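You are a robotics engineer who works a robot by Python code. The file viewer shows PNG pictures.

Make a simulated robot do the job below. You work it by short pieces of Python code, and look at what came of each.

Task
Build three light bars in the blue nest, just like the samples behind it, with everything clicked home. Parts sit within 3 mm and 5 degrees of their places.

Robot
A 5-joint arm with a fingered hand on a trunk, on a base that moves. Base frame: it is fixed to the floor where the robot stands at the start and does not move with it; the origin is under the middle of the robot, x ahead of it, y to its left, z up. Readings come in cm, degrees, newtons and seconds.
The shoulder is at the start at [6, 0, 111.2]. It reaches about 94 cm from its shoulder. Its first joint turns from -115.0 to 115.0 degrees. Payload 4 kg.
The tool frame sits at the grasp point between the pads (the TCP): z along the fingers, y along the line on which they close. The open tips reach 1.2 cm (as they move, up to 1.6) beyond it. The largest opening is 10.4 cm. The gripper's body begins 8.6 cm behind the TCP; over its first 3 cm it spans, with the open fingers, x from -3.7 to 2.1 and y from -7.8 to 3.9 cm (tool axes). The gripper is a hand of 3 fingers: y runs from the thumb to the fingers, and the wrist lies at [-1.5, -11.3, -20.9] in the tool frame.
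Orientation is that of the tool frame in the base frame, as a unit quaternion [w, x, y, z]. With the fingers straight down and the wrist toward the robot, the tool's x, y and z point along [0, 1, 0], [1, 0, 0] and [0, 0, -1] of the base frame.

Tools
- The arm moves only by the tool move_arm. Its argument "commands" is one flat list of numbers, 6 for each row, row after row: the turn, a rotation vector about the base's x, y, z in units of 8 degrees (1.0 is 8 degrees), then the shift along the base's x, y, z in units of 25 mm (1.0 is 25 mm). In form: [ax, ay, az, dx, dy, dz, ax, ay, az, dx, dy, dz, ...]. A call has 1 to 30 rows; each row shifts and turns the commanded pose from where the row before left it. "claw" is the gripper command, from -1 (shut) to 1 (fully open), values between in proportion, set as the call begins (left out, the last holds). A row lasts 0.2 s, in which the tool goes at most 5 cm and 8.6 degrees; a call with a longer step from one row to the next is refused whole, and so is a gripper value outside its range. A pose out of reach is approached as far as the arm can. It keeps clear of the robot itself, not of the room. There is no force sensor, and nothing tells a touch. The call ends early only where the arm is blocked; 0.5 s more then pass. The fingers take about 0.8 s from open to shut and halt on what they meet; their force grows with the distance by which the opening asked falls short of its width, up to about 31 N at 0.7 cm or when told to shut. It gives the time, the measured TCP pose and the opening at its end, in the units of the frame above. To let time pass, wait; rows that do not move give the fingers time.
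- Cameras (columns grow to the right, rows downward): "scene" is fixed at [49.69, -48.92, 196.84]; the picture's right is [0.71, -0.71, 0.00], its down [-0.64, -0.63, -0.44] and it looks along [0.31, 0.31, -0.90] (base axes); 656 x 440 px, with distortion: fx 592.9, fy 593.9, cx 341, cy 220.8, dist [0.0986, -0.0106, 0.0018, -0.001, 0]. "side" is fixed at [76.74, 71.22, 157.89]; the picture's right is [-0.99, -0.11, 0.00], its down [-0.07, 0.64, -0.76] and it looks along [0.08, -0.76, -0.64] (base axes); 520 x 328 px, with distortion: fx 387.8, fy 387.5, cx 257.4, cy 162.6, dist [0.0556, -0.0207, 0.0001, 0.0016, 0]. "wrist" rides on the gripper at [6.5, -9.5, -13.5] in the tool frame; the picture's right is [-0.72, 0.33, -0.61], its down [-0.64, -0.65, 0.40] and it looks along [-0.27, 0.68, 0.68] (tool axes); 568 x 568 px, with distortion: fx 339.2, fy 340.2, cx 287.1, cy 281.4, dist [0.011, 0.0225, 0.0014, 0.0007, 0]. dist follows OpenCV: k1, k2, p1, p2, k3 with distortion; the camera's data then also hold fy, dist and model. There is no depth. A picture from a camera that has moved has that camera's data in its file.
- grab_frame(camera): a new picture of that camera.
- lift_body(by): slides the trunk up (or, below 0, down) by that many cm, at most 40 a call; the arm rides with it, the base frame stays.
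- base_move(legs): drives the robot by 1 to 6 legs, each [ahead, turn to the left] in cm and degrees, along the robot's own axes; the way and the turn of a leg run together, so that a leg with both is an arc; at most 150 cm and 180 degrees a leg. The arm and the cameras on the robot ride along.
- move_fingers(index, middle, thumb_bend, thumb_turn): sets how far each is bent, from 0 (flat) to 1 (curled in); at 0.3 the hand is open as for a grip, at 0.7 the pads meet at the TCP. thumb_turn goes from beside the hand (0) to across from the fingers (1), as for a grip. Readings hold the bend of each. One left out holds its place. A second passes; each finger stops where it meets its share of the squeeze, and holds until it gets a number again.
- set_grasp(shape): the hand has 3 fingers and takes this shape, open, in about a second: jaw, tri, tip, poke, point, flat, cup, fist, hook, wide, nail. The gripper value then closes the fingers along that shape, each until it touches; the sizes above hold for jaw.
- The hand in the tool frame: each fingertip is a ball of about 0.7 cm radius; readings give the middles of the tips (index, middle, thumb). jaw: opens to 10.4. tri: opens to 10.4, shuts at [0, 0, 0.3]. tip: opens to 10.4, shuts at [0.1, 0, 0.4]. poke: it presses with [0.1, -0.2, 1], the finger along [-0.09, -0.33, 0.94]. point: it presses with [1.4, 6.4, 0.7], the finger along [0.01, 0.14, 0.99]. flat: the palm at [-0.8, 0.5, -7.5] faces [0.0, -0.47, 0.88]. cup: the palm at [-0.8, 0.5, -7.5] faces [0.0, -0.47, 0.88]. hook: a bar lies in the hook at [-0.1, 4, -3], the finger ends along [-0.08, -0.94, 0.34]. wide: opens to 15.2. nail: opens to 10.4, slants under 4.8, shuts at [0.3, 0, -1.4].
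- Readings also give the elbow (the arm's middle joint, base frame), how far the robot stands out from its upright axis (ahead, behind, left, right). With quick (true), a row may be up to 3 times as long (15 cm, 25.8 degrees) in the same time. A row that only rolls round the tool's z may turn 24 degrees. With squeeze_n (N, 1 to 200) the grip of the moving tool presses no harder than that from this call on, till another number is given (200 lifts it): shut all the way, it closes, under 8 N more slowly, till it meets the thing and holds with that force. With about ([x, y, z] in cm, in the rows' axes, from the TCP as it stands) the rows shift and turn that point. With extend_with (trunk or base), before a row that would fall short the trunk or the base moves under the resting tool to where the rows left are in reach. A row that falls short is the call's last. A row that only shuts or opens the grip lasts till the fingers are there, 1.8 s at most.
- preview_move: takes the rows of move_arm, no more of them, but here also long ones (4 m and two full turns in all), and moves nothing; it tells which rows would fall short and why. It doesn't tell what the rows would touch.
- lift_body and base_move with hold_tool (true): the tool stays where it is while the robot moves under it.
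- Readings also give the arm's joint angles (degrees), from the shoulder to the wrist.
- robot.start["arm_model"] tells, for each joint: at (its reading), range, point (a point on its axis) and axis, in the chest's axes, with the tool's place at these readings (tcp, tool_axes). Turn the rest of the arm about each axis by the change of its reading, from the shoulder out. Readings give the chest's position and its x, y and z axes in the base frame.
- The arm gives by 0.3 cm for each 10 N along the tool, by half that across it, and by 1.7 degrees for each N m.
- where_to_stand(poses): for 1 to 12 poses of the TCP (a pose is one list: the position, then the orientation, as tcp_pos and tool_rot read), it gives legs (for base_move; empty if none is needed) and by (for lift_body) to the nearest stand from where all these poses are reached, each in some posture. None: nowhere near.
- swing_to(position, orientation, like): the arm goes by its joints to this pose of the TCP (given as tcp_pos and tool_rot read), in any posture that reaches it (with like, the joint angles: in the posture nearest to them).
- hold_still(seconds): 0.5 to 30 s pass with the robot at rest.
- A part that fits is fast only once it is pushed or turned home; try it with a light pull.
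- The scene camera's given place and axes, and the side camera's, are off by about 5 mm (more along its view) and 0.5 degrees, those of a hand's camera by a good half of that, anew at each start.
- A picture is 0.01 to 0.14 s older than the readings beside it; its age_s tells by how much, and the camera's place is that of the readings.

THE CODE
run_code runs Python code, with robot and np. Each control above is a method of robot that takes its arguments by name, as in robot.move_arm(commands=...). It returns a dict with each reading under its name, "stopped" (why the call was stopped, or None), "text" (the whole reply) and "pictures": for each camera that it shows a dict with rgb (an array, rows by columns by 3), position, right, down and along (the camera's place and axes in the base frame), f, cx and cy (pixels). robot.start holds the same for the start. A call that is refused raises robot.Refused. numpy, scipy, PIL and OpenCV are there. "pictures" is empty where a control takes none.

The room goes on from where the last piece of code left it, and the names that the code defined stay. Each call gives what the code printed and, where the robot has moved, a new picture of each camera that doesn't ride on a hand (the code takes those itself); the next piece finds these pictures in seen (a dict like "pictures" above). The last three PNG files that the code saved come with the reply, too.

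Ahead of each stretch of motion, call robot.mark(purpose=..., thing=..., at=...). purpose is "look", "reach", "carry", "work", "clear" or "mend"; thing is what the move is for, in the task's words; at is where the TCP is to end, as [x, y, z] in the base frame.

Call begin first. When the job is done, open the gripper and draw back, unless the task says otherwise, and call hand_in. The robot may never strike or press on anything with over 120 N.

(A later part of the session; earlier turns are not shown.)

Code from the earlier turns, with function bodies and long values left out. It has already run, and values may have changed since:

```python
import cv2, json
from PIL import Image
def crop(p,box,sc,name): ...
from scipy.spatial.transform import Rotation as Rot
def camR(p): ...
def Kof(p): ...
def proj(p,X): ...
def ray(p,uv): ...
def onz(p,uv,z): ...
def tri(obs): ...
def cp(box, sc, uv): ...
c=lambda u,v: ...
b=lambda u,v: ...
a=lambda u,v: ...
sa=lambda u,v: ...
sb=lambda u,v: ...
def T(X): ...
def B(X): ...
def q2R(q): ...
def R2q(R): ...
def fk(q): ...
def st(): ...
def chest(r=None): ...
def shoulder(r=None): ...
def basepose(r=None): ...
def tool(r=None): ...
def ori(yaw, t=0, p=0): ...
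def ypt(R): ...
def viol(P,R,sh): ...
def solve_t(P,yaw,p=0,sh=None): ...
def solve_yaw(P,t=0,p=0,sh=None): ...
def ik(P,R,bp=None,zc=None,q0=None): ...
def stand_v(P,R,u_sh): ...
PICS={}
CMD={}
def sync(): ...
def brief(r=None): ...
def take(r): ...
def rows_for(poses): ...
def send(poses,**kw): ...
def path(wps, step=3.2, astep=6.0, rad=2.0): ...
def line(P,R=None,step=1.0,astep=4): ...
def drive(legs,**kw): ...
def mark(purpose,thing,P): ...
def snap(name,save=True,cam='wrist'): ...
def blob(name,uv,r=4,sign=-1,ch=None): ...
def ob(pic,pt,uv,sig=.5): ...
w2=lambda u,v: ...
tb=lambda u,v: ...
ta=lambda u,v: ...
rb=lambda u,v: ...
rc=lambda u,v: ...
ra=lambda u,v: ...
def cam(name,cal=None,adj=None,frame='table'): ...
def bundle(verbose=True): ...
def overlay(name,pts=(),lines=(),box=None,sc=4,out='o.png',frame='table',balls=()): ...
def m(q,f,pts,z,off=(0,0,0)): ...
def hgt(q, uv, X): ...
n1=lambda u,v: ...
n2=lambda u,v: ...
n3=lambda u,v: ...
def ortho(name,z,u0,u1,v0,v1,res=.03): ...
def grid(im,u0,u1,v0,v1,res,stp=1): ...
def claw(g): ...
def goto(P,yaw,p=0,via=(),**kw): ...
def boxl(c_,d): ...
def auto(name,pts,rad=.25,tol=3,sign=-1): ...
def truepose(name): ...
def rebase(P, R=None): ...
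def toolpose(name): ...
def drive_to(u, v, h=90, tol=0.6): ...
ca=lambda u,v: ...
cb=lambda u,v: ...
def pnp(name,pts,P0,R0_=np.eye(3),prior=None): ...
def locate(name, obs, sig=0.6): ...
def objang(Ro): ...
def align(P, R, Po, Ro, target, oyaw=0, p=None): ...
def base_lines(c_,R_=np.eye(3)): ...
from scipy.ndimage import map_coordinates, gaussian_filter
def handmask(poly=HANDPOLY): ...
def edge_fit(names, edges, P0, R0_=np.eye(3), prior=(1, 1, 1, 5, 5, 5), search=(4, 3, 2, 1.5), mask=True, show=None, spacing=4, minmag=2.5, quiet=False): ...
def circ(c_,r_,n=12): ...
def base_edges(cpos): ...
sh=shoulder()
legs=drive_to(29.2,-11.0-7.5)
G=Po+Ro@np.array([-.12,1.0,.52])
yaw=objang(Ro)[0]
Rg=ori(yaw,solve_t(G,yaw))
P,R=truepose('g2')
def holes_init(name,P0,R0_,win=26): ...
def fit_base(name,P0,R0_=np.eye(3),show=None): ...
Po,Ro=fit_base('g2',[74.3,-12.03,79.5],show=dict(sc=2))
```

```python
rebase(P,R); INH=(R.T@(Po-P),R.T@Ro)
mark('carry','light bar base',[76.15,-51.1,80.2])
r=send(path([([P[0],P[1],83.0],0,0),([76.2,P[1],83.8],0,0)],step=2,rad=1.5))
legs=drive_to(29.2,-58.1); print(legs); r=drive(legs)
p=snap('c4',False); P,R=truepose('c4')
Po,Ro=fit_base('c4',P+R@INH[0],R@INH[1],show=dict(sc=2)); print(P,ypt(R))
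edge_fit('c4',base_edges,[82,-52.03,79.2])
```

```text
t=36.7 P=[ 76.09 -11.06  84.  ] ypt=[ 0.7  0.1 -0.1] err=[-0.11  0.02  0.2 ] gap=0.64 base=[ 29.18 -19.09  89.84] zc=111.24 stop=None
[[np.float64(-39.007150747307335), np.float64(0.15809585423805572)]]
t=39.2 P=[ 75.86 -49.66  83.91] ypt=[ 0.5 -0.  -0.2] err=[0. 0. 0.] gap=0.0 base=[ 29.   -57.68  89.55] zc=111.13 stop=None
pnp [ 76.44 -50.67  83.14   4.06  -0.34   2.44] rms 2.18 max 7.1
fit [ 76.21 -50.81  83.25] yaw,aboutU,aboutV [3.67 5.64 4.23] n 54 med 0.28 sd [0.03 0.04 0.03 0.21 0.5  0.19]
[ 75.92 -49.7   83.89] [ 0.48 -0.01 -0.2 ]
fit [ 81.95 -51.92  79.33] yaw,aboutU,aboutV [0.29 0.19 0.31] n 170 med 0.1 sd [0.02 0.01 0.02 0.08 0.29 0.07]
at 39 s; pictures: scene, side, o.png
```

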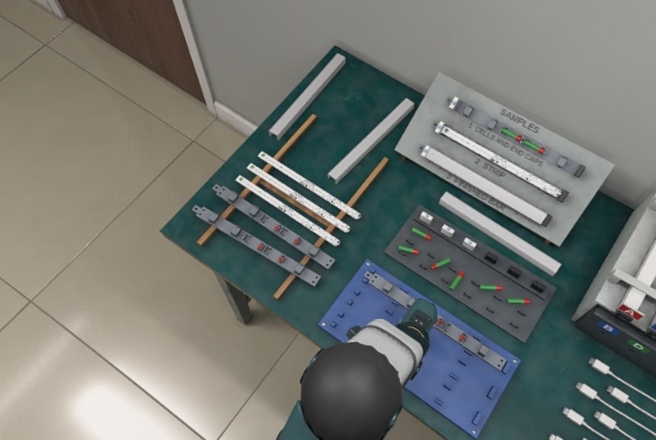

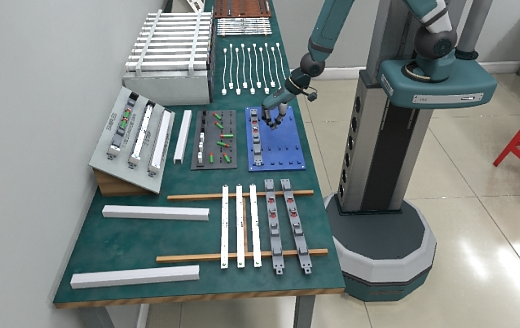

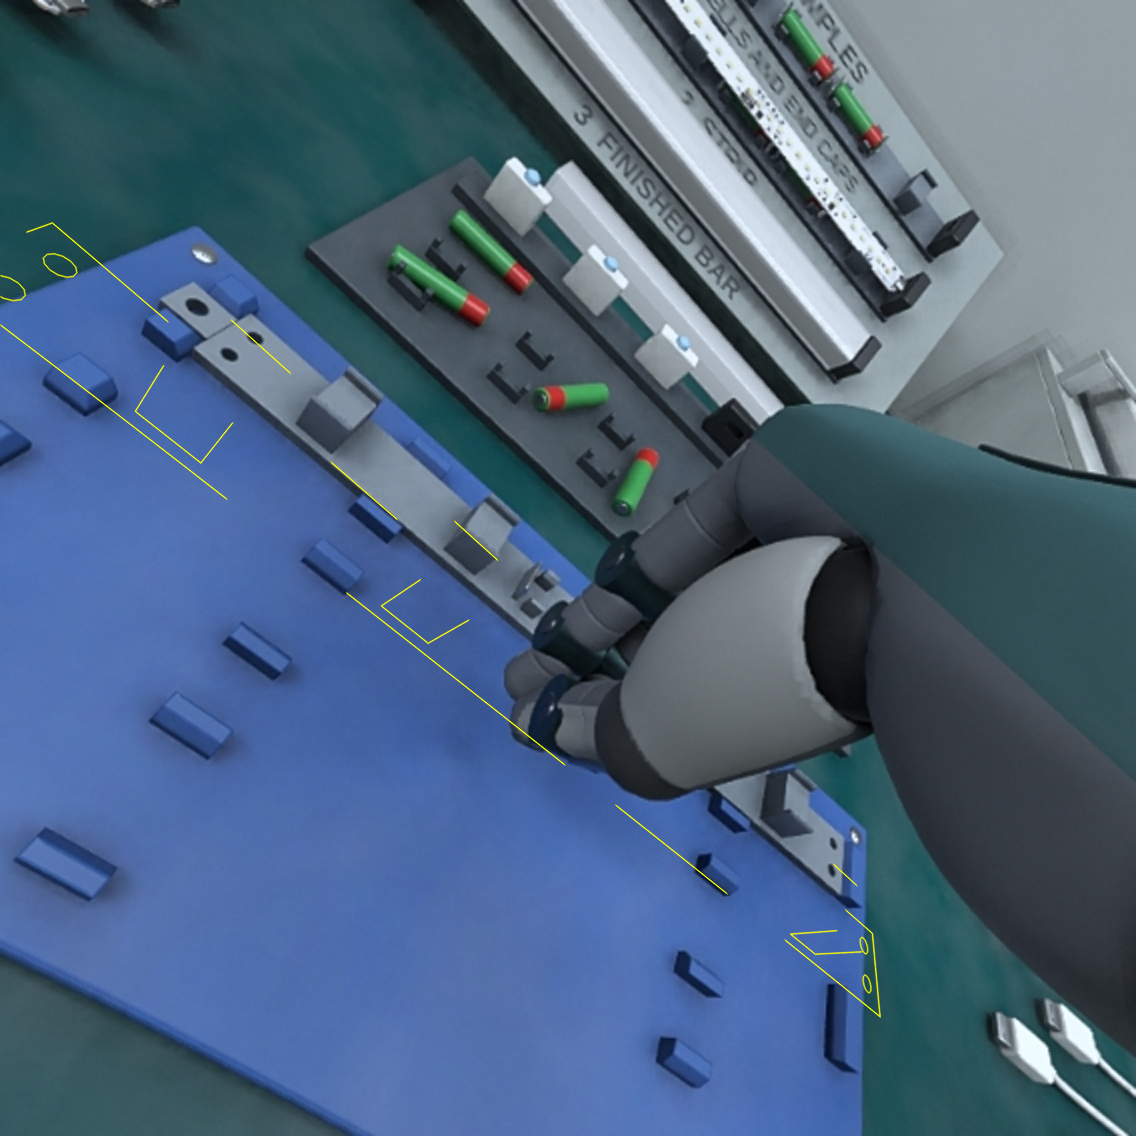

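```python
def fixed(tag):
    for k in ('scene','side'): snap(tag+k,False,k)
fixed('f1')
def tri_holes(tag,guess,z):
    q=cam(tag+'scene'); return [onz(q,blob(tag+'scene',uv,2.2),z)[0] for uv in guess]
crop(PICS['f1scene'],(180,170,350,310),7,'a.png')
Po,Ro=edge_fit(['f1scene','f1side'],lambda c_:[[[1.3,15.6,0],[1.3,-15.6,0],[-1.3,-15.6,0],[-1.3,15.6,0]]],[74.3,-12,79.5],Rot.from_euler('z',4,degrees=True).as_matrix(),prior=(1,1,.02,.1,.1,5),search=(4,3,2,1.5),show=dict(box=(180,170,350,310),sc=7))
```

```text
fit [ 73.57 -12.21  79.49] yaw,aboutU,aboutV [ 3.53 -0.02 -0.01] n 114 med 0.12 sd [0.01 0.07 0.02 0.1  0.1  0.08]
at 39 s; pictures: a.png, o.png
```

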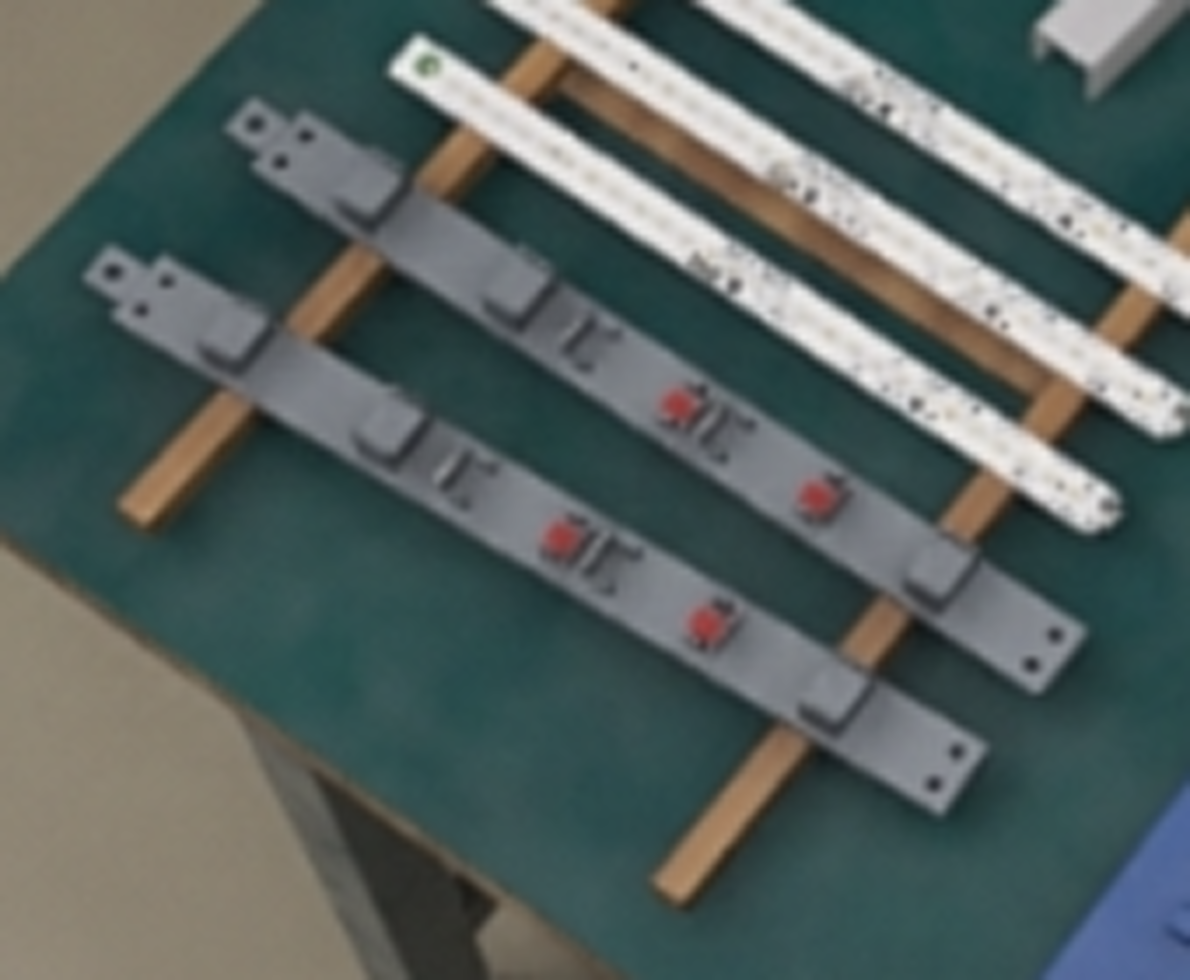

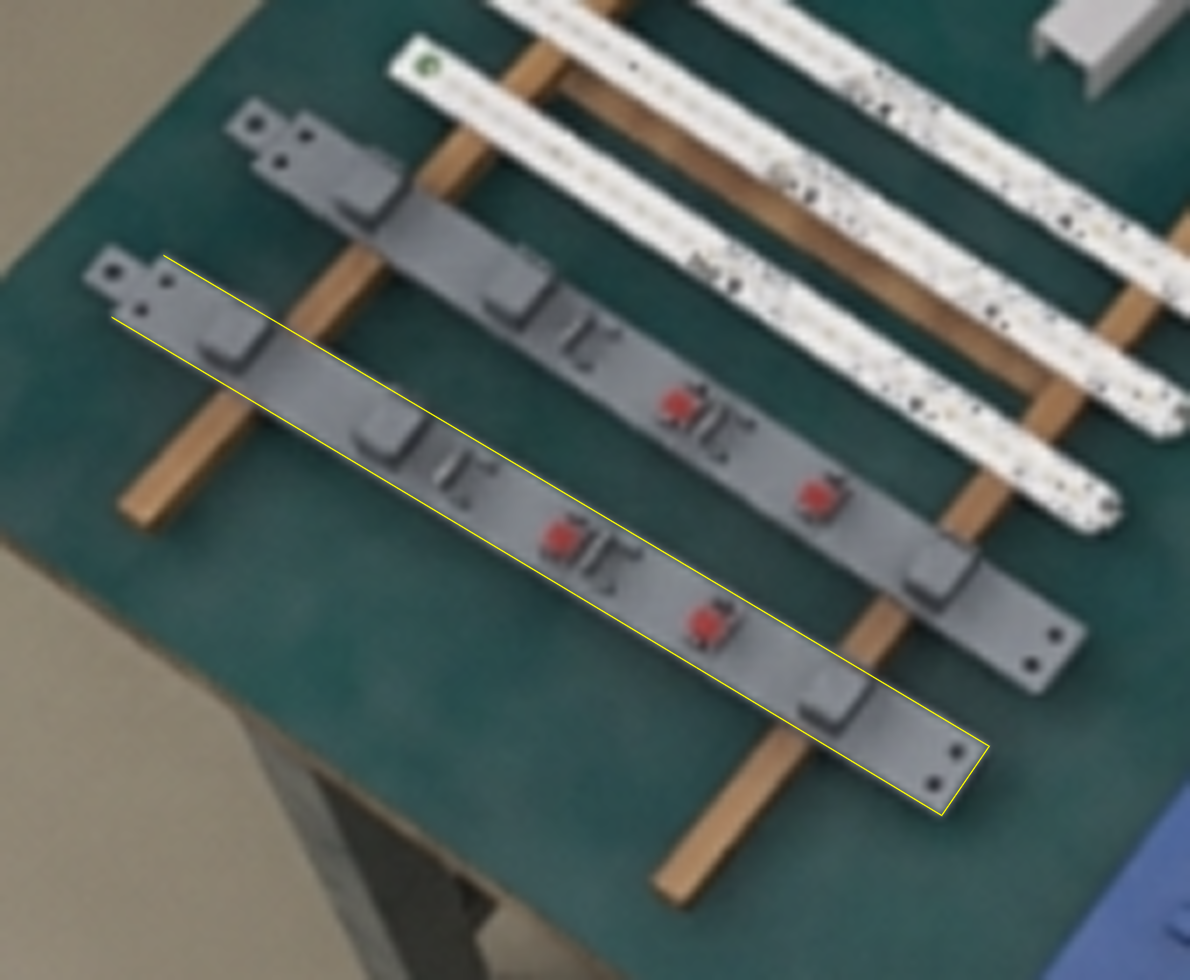

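```python
G=Po+Ro@np.array([0,1.0,.3]); yaw=objang(Ro)[0]
mark('mend','light bar base',G)
legs=drive_to(29.2,stand_v(G,ori(yaw),29.2)-6); print(legs); r=drive(legs)
r=send(goto(G+[0,0,2.2],yaw,step=2),claw=claw(3.4),squeeze_n=20)
p=snap('rack4',False); P,R=truepose('rack4'); print(P,ypt(R),st()['fingertips'])
Po,Ro=fit_base('rack4',Po,Ro,show=dict(sc=2))
```

```text
[[np.float64(36.22499758490526), np.float64(0.4482230447437985)]]
t=41.6 P=[ 76.02 -12.92  83.94] ypt=[ 0.9 -0.  -0.2] err=[0. 0. 0.] gap=0.0 base=[ 29.24 -21.08  89.88] zc=111.1 stop=None
t=42.8 P=[ 73.58 -11.25  81.91] ypt=[ 3.2 -0.2 -0.1] err=[ 0.07 -0.04 -0.08] gap=3.33 base=[ 29.24 -21.04  89.86] zc=111.1 stop=None
[ 73.56 -11.23  81.84] [ 3.2  -0.19 -0.19] [[0.62, 2.46, 0.4], [-1.1, 2.39, 0.42], [0.02, -2.51, 0.28]]
pnp [ 73.57 -12.19  79.51   0.    -0.06  -0.03] rms 0.05 max 0.1
fit [ 73.56 -12.19  79.51] yaw,aboutU,aboutV [ 3.49 -0.04  0.25] n 226 med 0.13 sd [0.01 0.01 0.01 0.05 0.22 0.04]
at 43 s; pictures: scene, side, o.png
```

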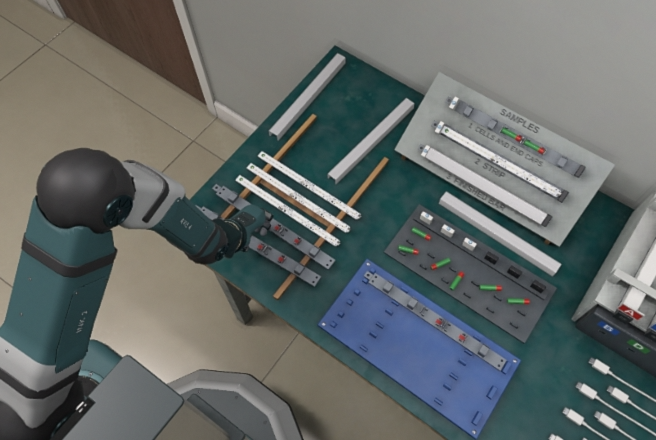

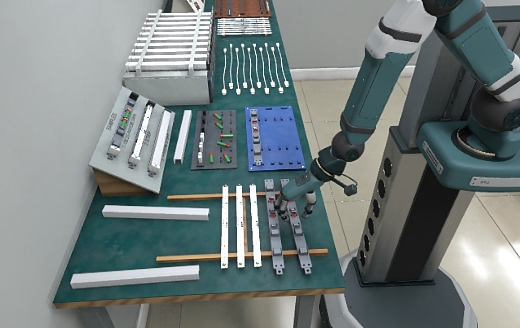

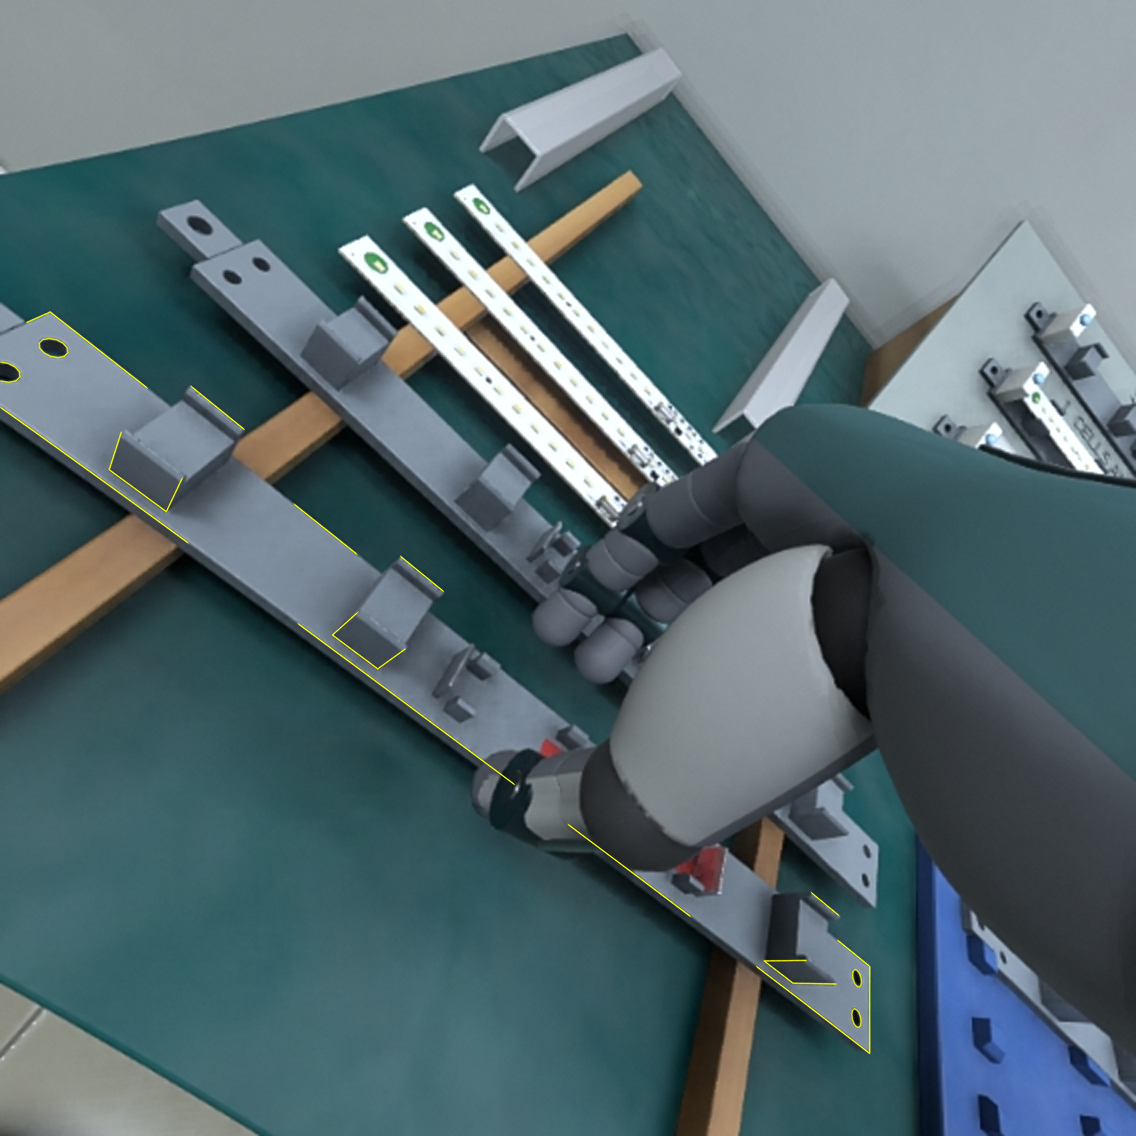

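```python
rebase(P,R)
G=Po+Ro@np.array([.06,1.0,.3]); yaw=objang(Ro)[0]; Rg=ori(yaw,solve_t(G,yaw,-.5),-.5); print(G,ypt(Rg))
r=send([(G+[0,0,1.1],Rg),(G+[0,0,.4],Rg),(G,Rg)])
assert abs(tool()[0][2]-G[2])<.3
r=send(line(CMD['P']),claw=-1,squeeze_n=6); print(r['fingertips'])
p=snap('g3',False); P,R=truepose('g3'); Po,Ro=fit_base('g3',Po,Ro); print(P,ypt(R),R.T@(Po-P))
assert r['finger_gap']>2.25
mark('carry','light bar base',[76.15,-51.1,80.2])
rebase(P,R); INH=(R.T@(Po-P),R.T@Ro)
r=send(path([([P[0],P[1],82.5],0,-.5),([76.2,P[1],83.4],0,-.5)],step=1.5,rad=1.5)); print(r['fingertips'])
p=snap('g4',False); P,R=truepose('g4'); Po,Ro=fit_base('g4',P+R@INH[0],R@INH[1],show=dict(sc=2)); print(P,ypt(R),R.T@(Po-P)); INH=(R.T@(Po-P),R.T@Ro)
```

```text
[ 73.56 -11.19  79.81] [ 3.49 -0.33 -0.5 ]
t=43.8 P=[ 73.39 -11.17  79.72] ypt=[ 3.8 -0.5 -0.4] err=[-0.17  0.03 -0.09] gap=3.37 base=[ 29.23 -21.05  89.86] zc=111.1 stop=None
t=45.1 P=[ 73.39 -11.17  79.71] ypt=[ 3.8 -0.5 -0.4] err=[-0.17  0.03 -0.1 ] gap=2.27 base=[ 29.24 -21.04  89.86] zc=111.1 stop=None
[[0.61, 1.71, 0.45], [-1.09, 1.65, 0.43], [0.02, -2.06, 0.3]]
pnp [ 73.5  -12.24  79.44  -0.01  -0.01  -0.02] rms 0.09 max 0.2
fit [ 73.49 -12.24  79.45] yaw,aboutU,aboutV [ 3.48 -0.03  0.8 ] n 247 med 0.12 sd [0.01 0.01 0.01 0.04 0.18 0.03]
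[ 73.46 -11.2   79.7 ] [ 3.72 -0.56 -0.42] [-1.04 -0.04  0.26]
t=46.6 P=[ 76.11 -11.02  83.49] ypt=[ 2.6  0.2 -0.6] err=[-0.09  0.18  0.09] gap=2.15 base=[ 29.25 -21.04  89.86] zc=111.1 stop=None
[[0.61, 1.71, 0.45], [-1.09, 1.65, 0.43], [0.02, -2.06, 0.3]]
pnp [ 76.15 -12.17  83.28  -0.32  -0.36  -0.41] rms 0.11 max 0.2
fit [ 76.17 -12.11  83.24] yaw,aboutU,aboutV [ 1.8   0.06 -0.2 ] n 243 med 0.14 sd [0.01 0.01 0.01 0.03 0.21 0.03]
[ 76.24 -11.09  83.54] [ 2.64  0.16 -0.59] [-1.02 -0.12  0.29]
at 47 s; pictures: scene, side, o.png
```

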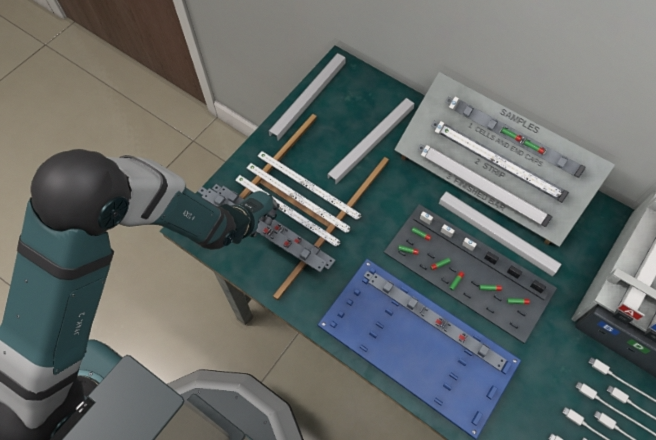

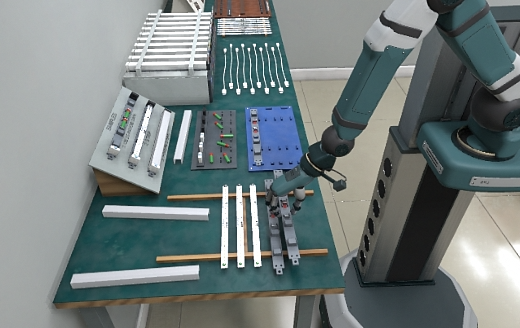

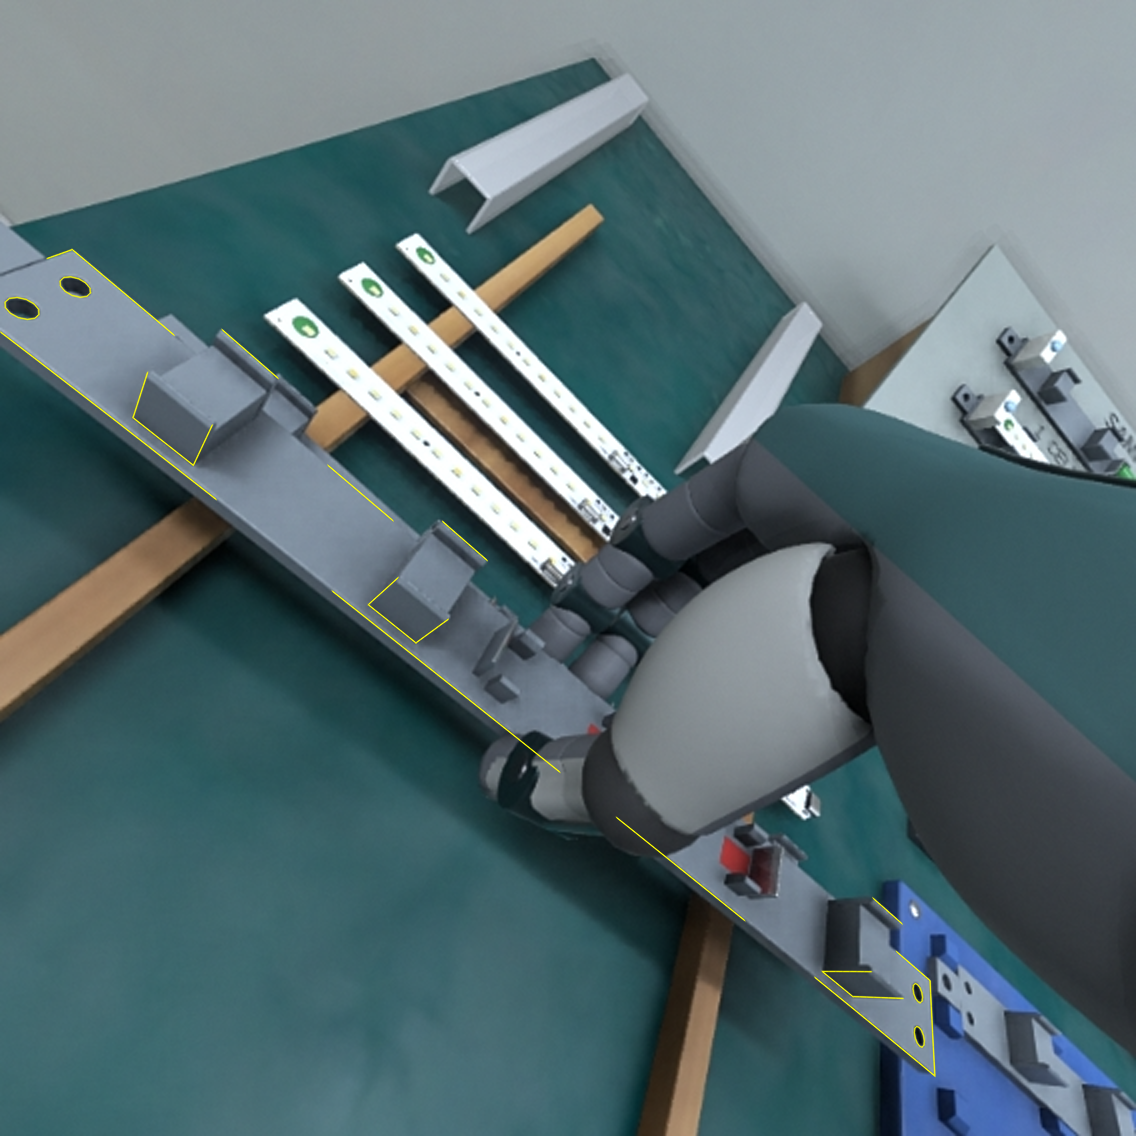

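```python
def stand_for(target,Robj,u_sh=29.2):
    Rn=Robj@INH[1].T; Pn=np.array(target)-Rn@INH[0]; return stand_v(Pn,Rn,u_sh)
vs=stand_for([76.17,-52.05,79.9],Rot.from_euler('x',1.1,degrees=True).as_matrix())
legs=drive_to(29.2,vs-6); print(legs); r=drive(legs)
p=snap('c5',False); P,R=truepose('c5')
Po,Ro=fit_base('c5',P+R@INH[0],R@INH[1]); print(P,ypt(R),R.T@(Po-P))
Pf,Rf=edge_fit('c5',base_edges,[82,-52.03,79.2]); Image.fromarray(cv2.resize(p['rgb'],None,fx=2,fy=2,interpolation=cv2.INTER_CUBIC)).save('w.png')
```

```text
[[np.float64(-39.60042494519815), np.float64(0.1354761987391413)]]
t=48.9 P=[ 76.16 -50.58  83.54] ypt=[ 2.9  0.3 -0.7] err=[0. 0. 0.] gap=2.03 base=[ 29.2  -60.74  90.12] zc=111.08 stop=None
pnp [ 76.27 -51.58  83.15   2.24  -0.05   1.03] rms 0.22 max 0.6
fit [ 76.22 -51.67  83.19] yaw,aboutU,aboutV [3.44 2.8  0.83] n 245 med 0.16 sd [0.01 0.01 0.01 0.04 0.18 0.04]
[ 76.22 -50.6   83.55] [ 2.95  0.24 -0.64] [-1.06 -0.06  0.35]
fit [ 81.97 -52.04  79.26] yaw,aboutU,aboutV [0.34 0.18 0.52] n 144 med 0.16 sd [0.02 0.01 0.02 0.08 0.31 0.08]
at 49 s; pictures: scene, side, w.png
```

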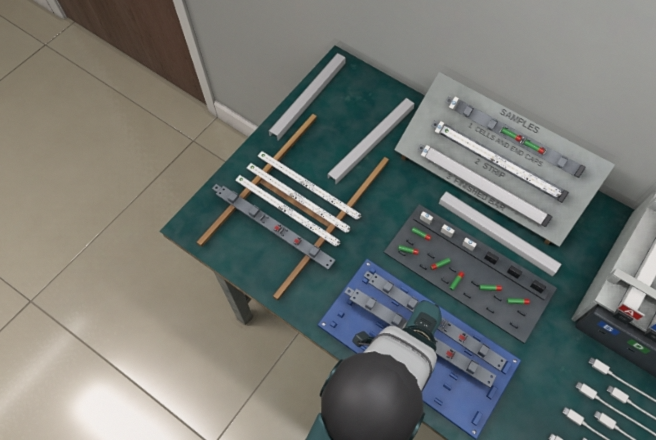

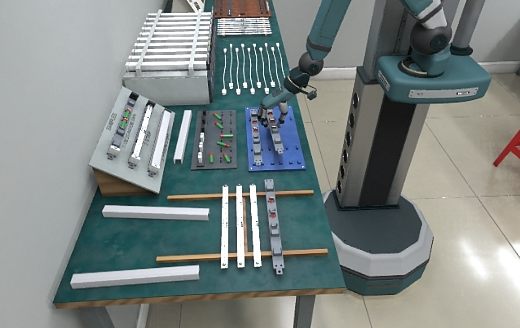

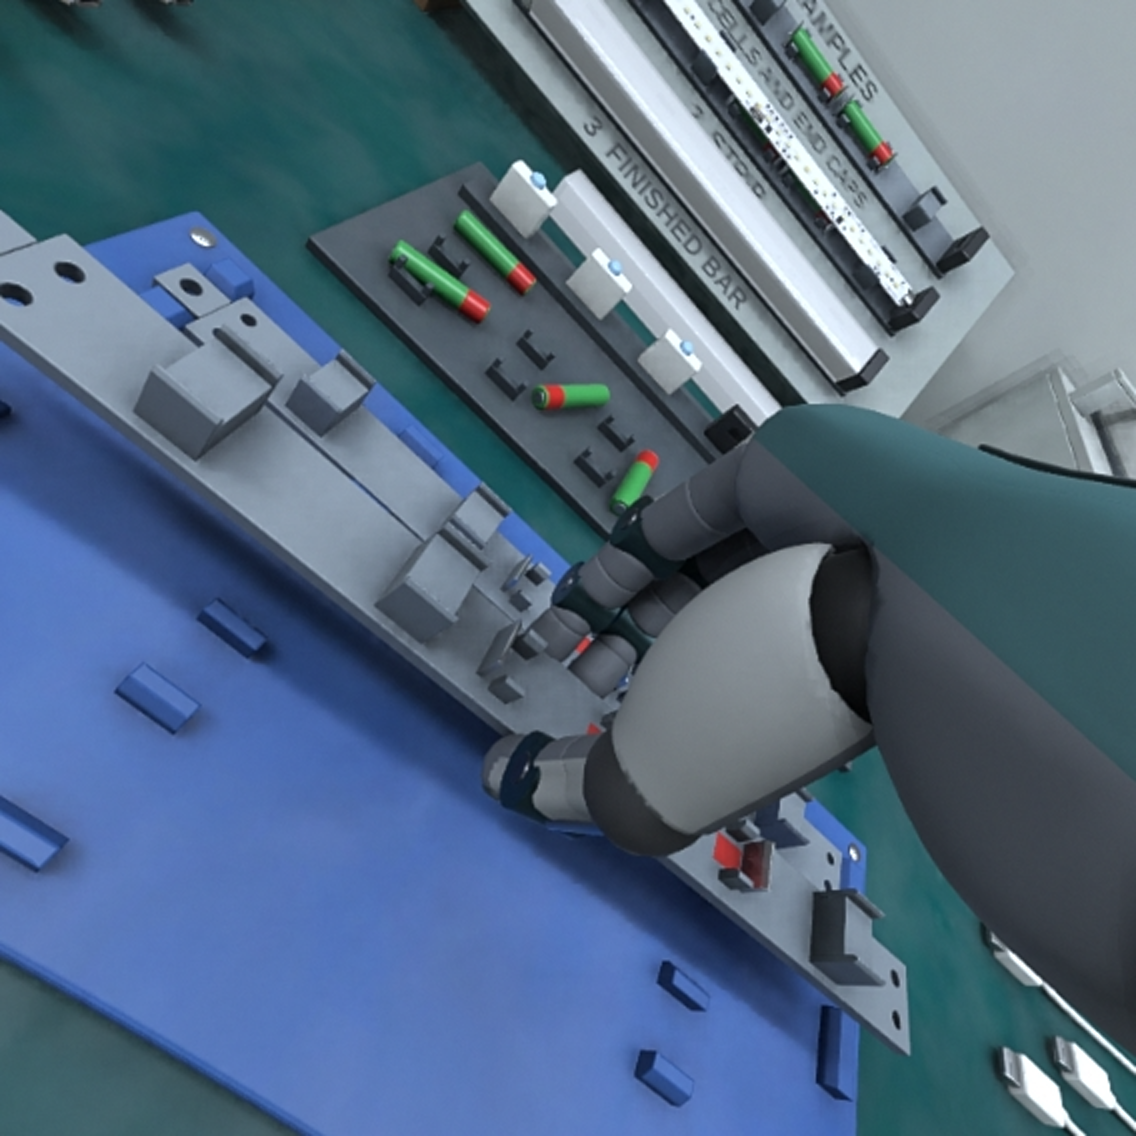

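```python
rebase(P,R)
off=Pf-np.array([81.98,-52.03,79.2])
Pn,Rn=align(P,R,Po,Ro,[76.17,-52.0,79.87]); 
r=send(line(Pn+[0,0,1.7],Rn,step=1.0,astep=2)+[(Pn+[0,0,z_],Rn) for z_ in (1.2,.8,.4,.1)]); print(r['fingertips'])
p=snap('c6',False); P,R=truepose('c6')
Po,Ro=fit_base('c6',[76.17,-52,79.95],Rot.from_euler('x',2.8,degrees=True).as_matrix(),show=dict(sc=2)); print(P,ypt(R),R.T@(Po-P))
Pf,Rf=edge_fit('c6',base_edges,[82,-52.03,79.2])
```

```text
tool [ 76.23 -50.95  80.27] [-0.49  2.3  -0.64] part [-0.    4.86  0.82]
t=50.6 P=[ 76.18 -50.66  80.46] ypt=[-0.5  2.4 -0.5] err=[-0.05  0.29  0.09] gap=2.13 base=[ 29.18 -60.7   90.11] zc=111.15 stop=None
[[0.61, 1.71, 0.45], [-1.12, 1.74, 0.43], [0.02, -2.06, 0.3]]
pnp [ 76.1  -51.84  80.2   -1.5    0.27  -0.77] rms 0.3 max 0.8
fit [ 76.16 -51.68  80.11] yaw,aboutU,aboutV [-1.32  0.53  0.62] n 253 med 0.15 sd [0.01 0.01 0.01 0.04 0.18 0.03]
[ 76.26 -50.67  80.41] [-0.43  2.37 -0.6 ] [-1.02 -0.1   0.26]
fit [ 82.01 -51.91  79.35] yaw,aboutU,aboutV [0.14 0.06 0.09] n 146 med 0.06 sd [0.01 0.01 0.02 0.08 0.25 0.07]
at 51 s; pictures: scene, side, o.png
```

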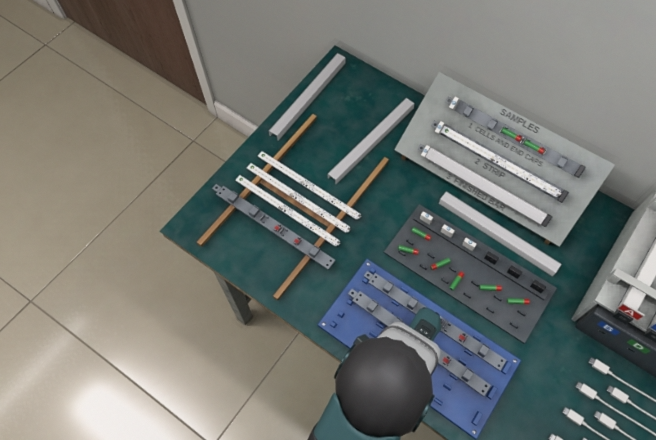

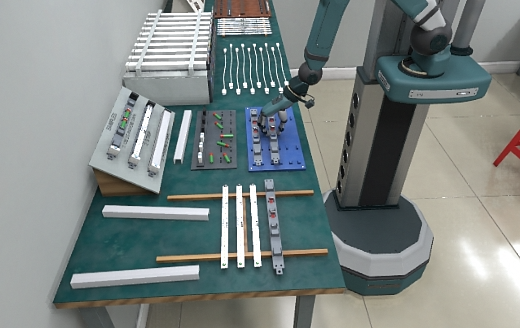

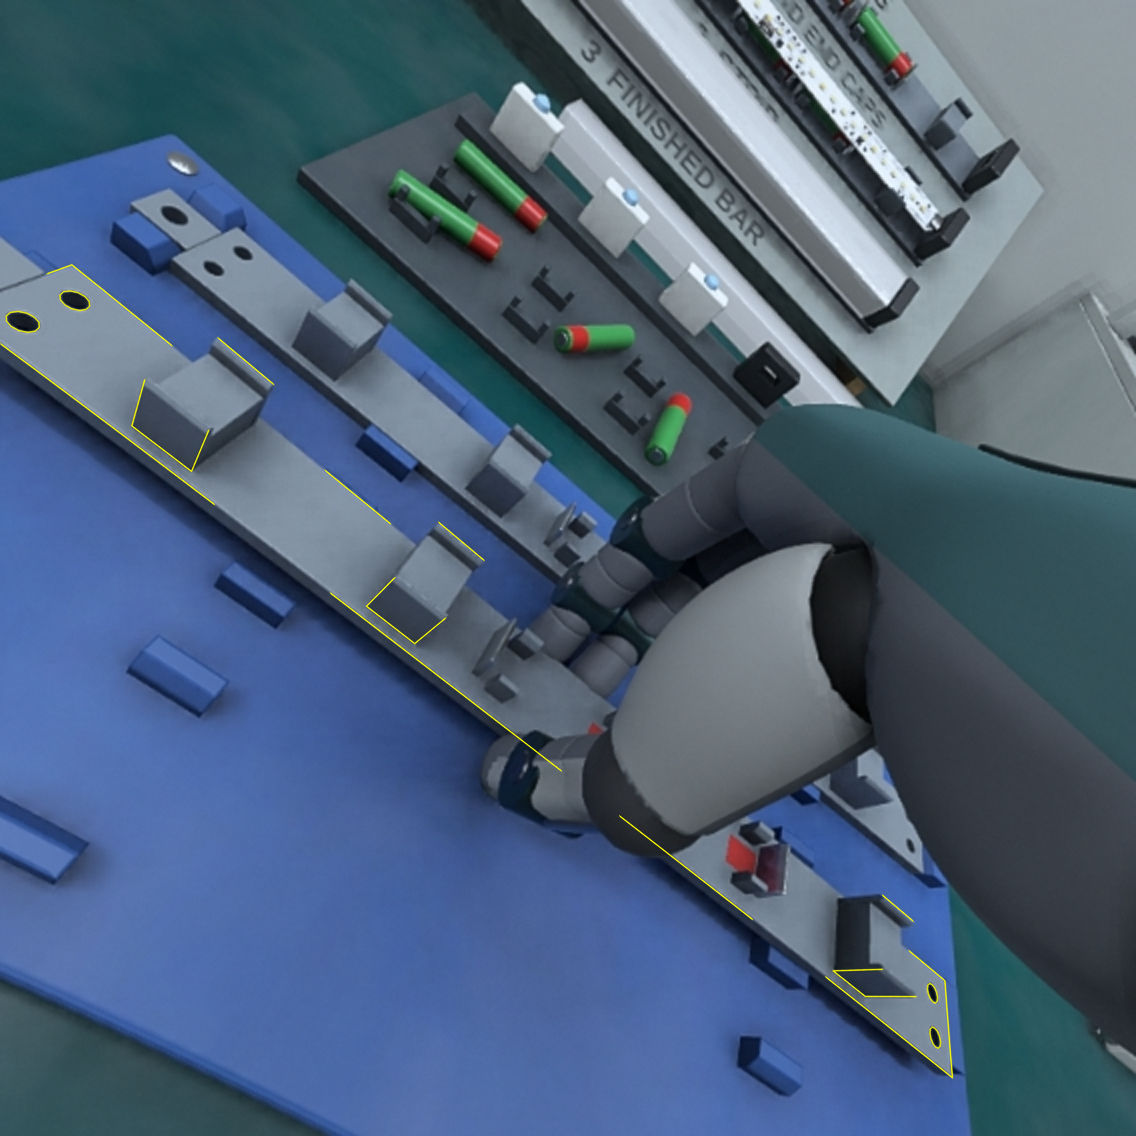

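```python
rebase(P,R); off=Pf-np.array([81.98,-52.03,79.22]); print(off)
Pn,Rn=align(P,R,Po,Ro,np.array([76.17,-52.05,79.95])+off,oyaw=objang(Rf)[0]-.1)
r=send(line(Pn,Rn,step=.3,astep=.8)+[(Pn+[0,0,z_],Rn) for z_ in (0,-.12)]); print(r['fingertips'])
p=snap('c7',False); P,R=truepose('c7')
Po,Ro=fit_base('c7',[76.17,-52,79.95],show=dict(sc=2)); print(P,ypt(R),R.T@(Po-P))
Pf,Rf=edge_fit('c7',base_edges,[82,-52.03,79.2])
```

```text
[0.03 0.12 0.13]
tool [ 76.28 -50.92  80.36] [ 0.93  1.29 -0.6 ] part [ 0.04 -0.54  0.6 ]
t=52.0 P=[ 76.11 -51.15  80.18] ypt=[ 0.8  1.3 -0.7] err=[-0.17 -0.23 -0.06] gap=2.14 base=[ 29.16 -60.71  90.11] zc=111.16 stop=None
[[0.61, 1.71, 0.45], [-1.12, 1.74, 0.43], [0.02, -2.06, 0.3]]
pnp [ 76.13 -52.09  79.83   0.82  -0.04  -0.15] rms 0.16 max 0.4
fit [ 76.11 -52.14  79.86] yaw,aboutU,aboutV [0.   1.05 0.48] n 251 med 0.13 sd [0.01 0.01 0.01 0.04 0.18 0.03]
[ 76.19 -51.12  80.17] [ 0.8   1.25 -0.68] [-1.03 -0.1   0.29]
fit [ 81.97 -52.12  79.28] yaw,aboutU,aboutV [0.13 0.02 0.13] n 156 med 0.06 sd [0.01 0.01 0.01 0.07 0.24 0.07]
at 52 s; pictures: scene, side, o.png
```

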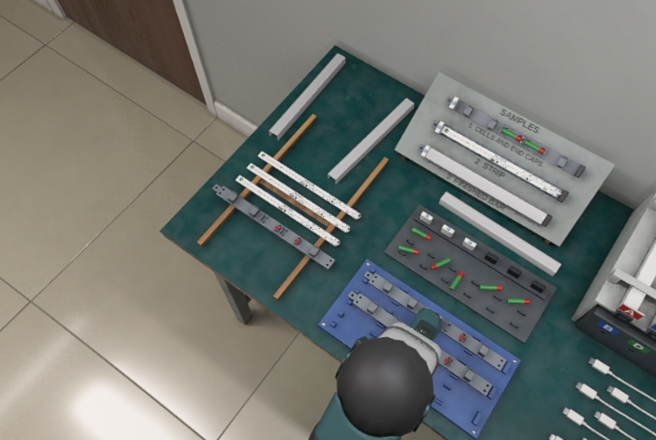

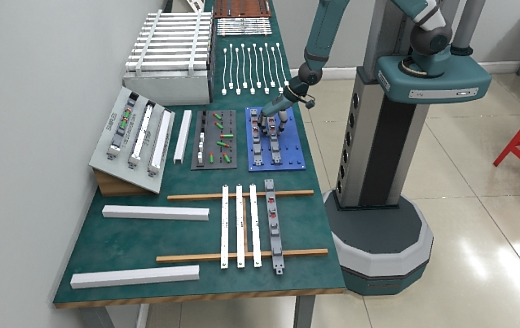

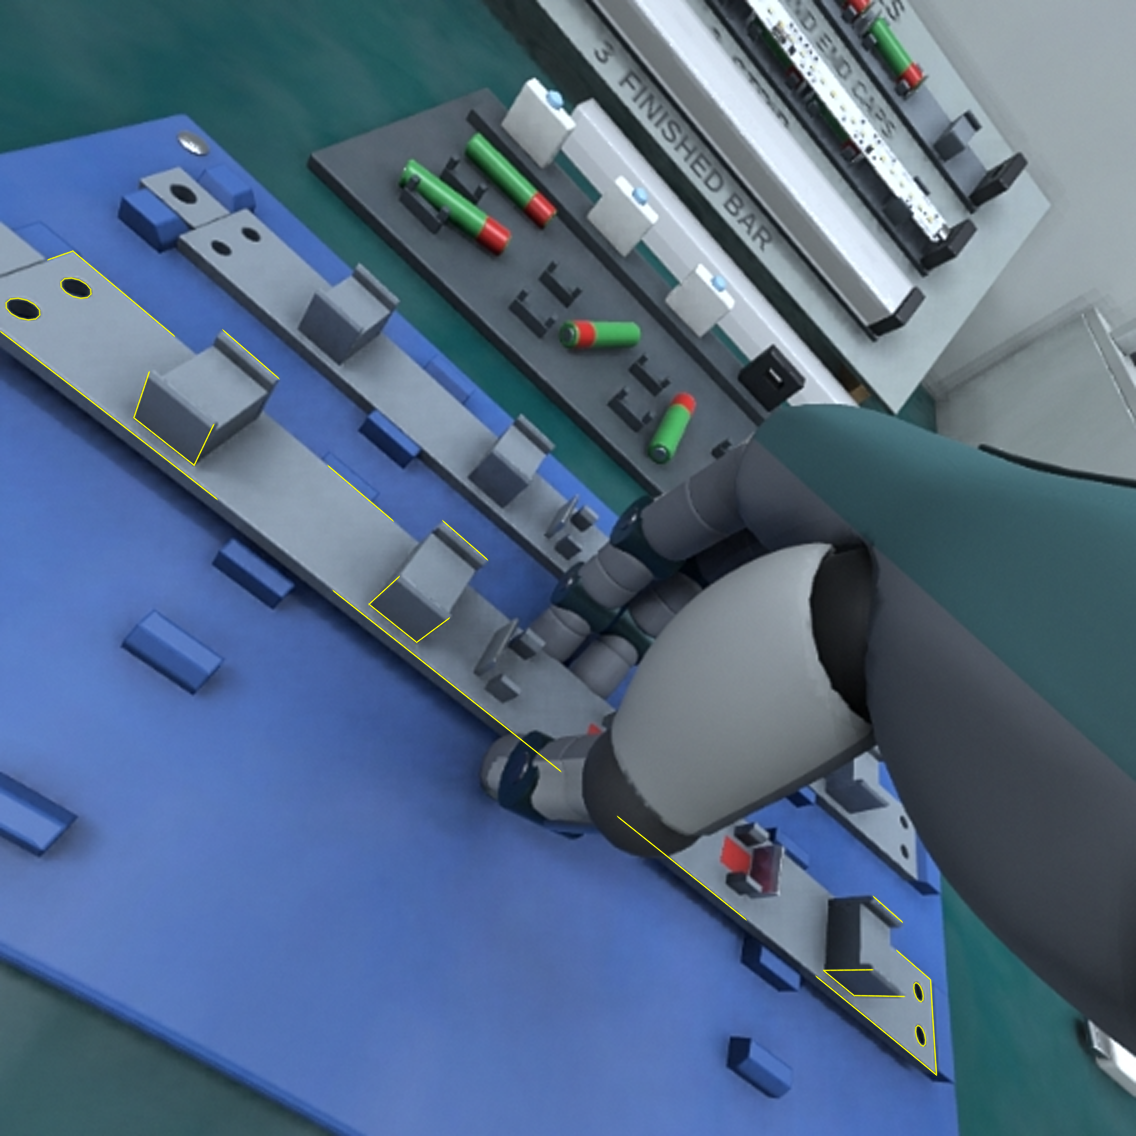

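```python
mark('clear','light bar base',[79,-51,84])
r=send([(CMD['P'],CMD['R'])]*2,squeeze_n=1.5)
r=send([(CMD['P'],CMD['R'])],claw=claw(3.2))
p=snap('r6',False); P,R=truepose('r6')
Po,Ro=fit_base('r6',[76.15,-52.1,79.3],show=dict(sc=2)); print(P,ypt(R))
Pf,Rf=edge_fit('r6',base_edges,[82,-52.03,79.2])
```

```text
t=52.5 P=[ 76.11 -51.15  80.19] ypt=[ 0.8  1.3 -0.7] err=[-0.17 -0.23 -0.05] gap=2.12 base=[ 29.15 -60.71  90.11] zc=111.15 stop=None
t=53.8 P=[ 76.11 -51.17  80.19] ypt=[ 0.8  1.3 -0.7] err=[-0.17 -0.25 -0.05] gap=3.2 base=[ 29.16 -60.71  90.11] zc=111.15 stop=None
pnp [ 76.2  -52.14  79.25   0.04   0.02  -0.09] rms 0.06 max 0.2
fit [ 76.2  -52.15  79.26] yaw,aboutU,aboutV [-0.08  0.07  0.43] n 241 med 0.14 sd [0.01 0.01 0.01 0.04 0.19 0.03]
[ 76.2  -51.14  80.18] [ 0.8   1.24 -0.69]
fit [ 81.98 -52.12  79.26] yaw,aboutU,aboutV [0.15 0.06 0.13] n 161 med 0.07 sd [0.01 0.01 0.01 0.06 0.24 0.06]
at 54 s; pictures: scene, side, o.png
```

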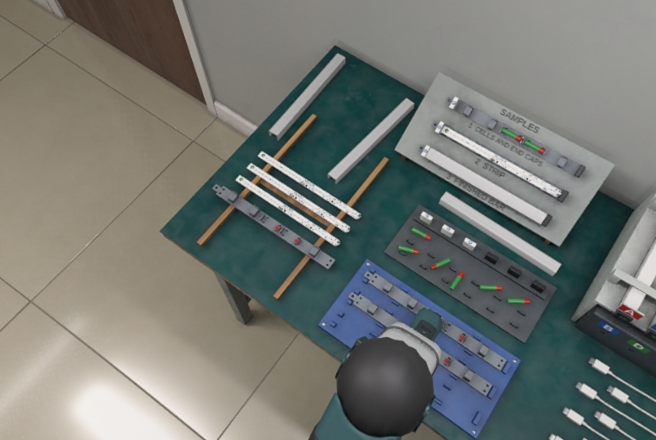

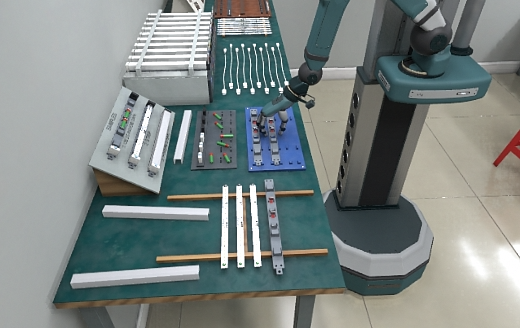

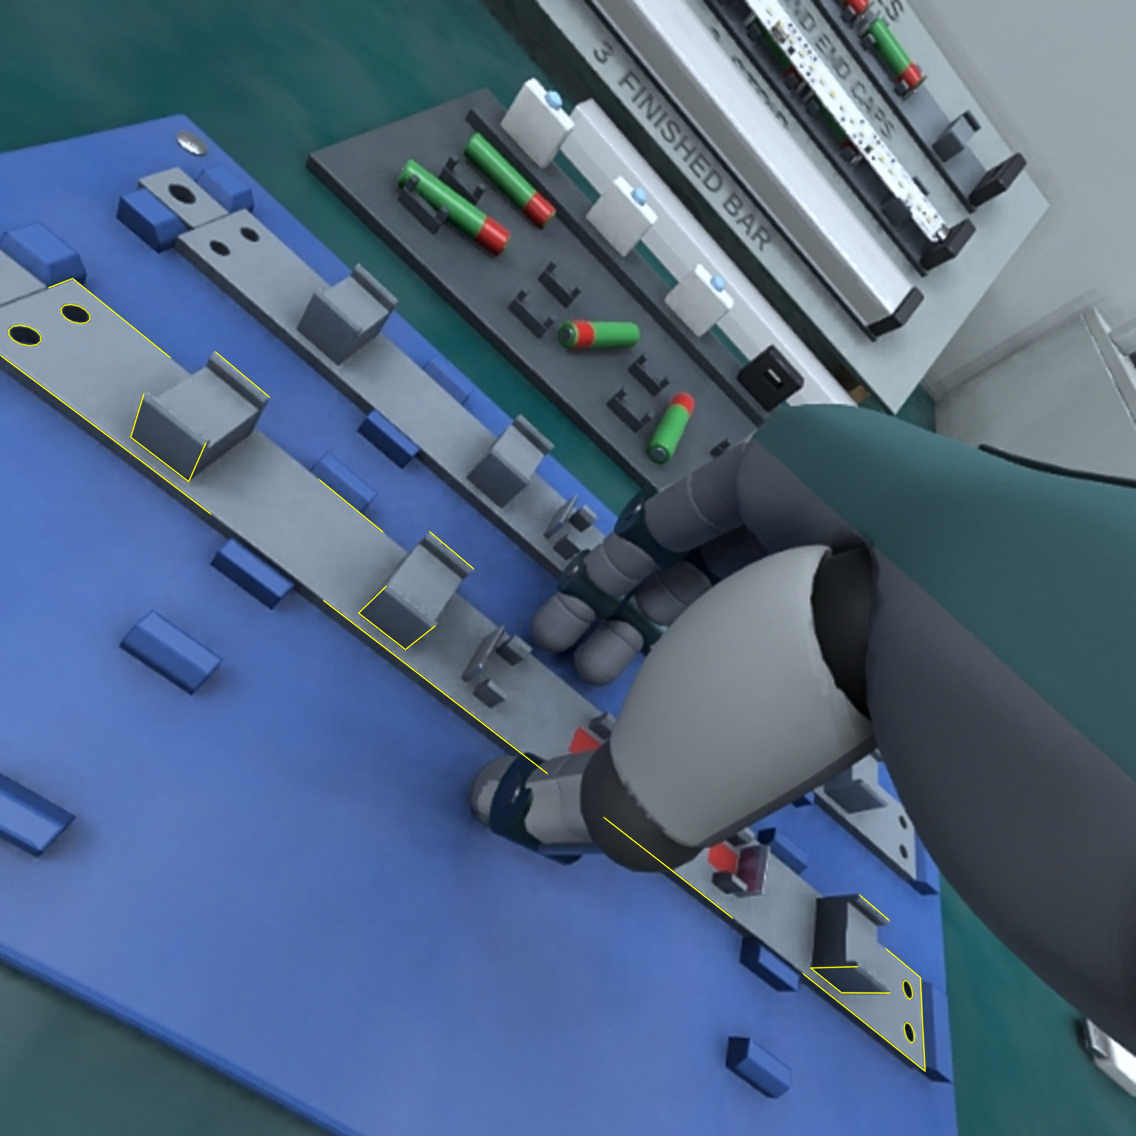

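```python
rebase(P,R)
mark('reach','light bar base',[79.2,-11,79.8])
sh=shoulder()
r=send(path([([P[0],P[1],82.8],.5,-.5),([79.2,sh[1]+1.5,82.8],0,-.5)],step=2.2,rad=1.5))
legs=drive_to(29.2,-11.0-7.5); print(legs); r=drive(legs)
p=snap('rack5',False); P,R=truepose('rack5'); print(P,ypt(R),st()['fingertips'])
Po,Ro=fit_base('rack5',[79.15,-12,79.5],show=dict(sc=2))
```

```text
t=55.0 P=[ 79.23 -53.17  82.93] ypt=[-0.1  0.1 -0.3] err=[0.03 0.03 0.13] gap=3.14 base=[ 29.16 -60.71  90.11] zc=111.15 stop=None
[[np.float64(42.20711765713675), np.float64(-0.1084749721548377)]]
t=57.7 P=[ 79.02 -10.78  82.9 ] ypt=[ 0.  -0.1 -0.4] err=[0. 0. 0.] gap=3.14 base=[ 28.98 -18.43  90.24] zc=111.08 stop=None
[ 79.12 -10.81  82.84] [ 0.04 -0.07 -0.39] [[0.54, 2.29, 0.4], [-1.09, 2.3, 0.44], [-0.03, -2.39, 0.24]]
pnp [ 79.27 -12.17  79.44  -0.61  -0.17  -0.17] rms 0.2 max 0.6
fit [ 79.22 -12.27  79.52] yaw,aboutU,aboutV [ 0.15 -0.06  0.31] n 229 med 0.13 sd [0.01 0.01 0.01 0.07 0.24 0.04]
at 58 s; pictures: scene, side, o.png
```

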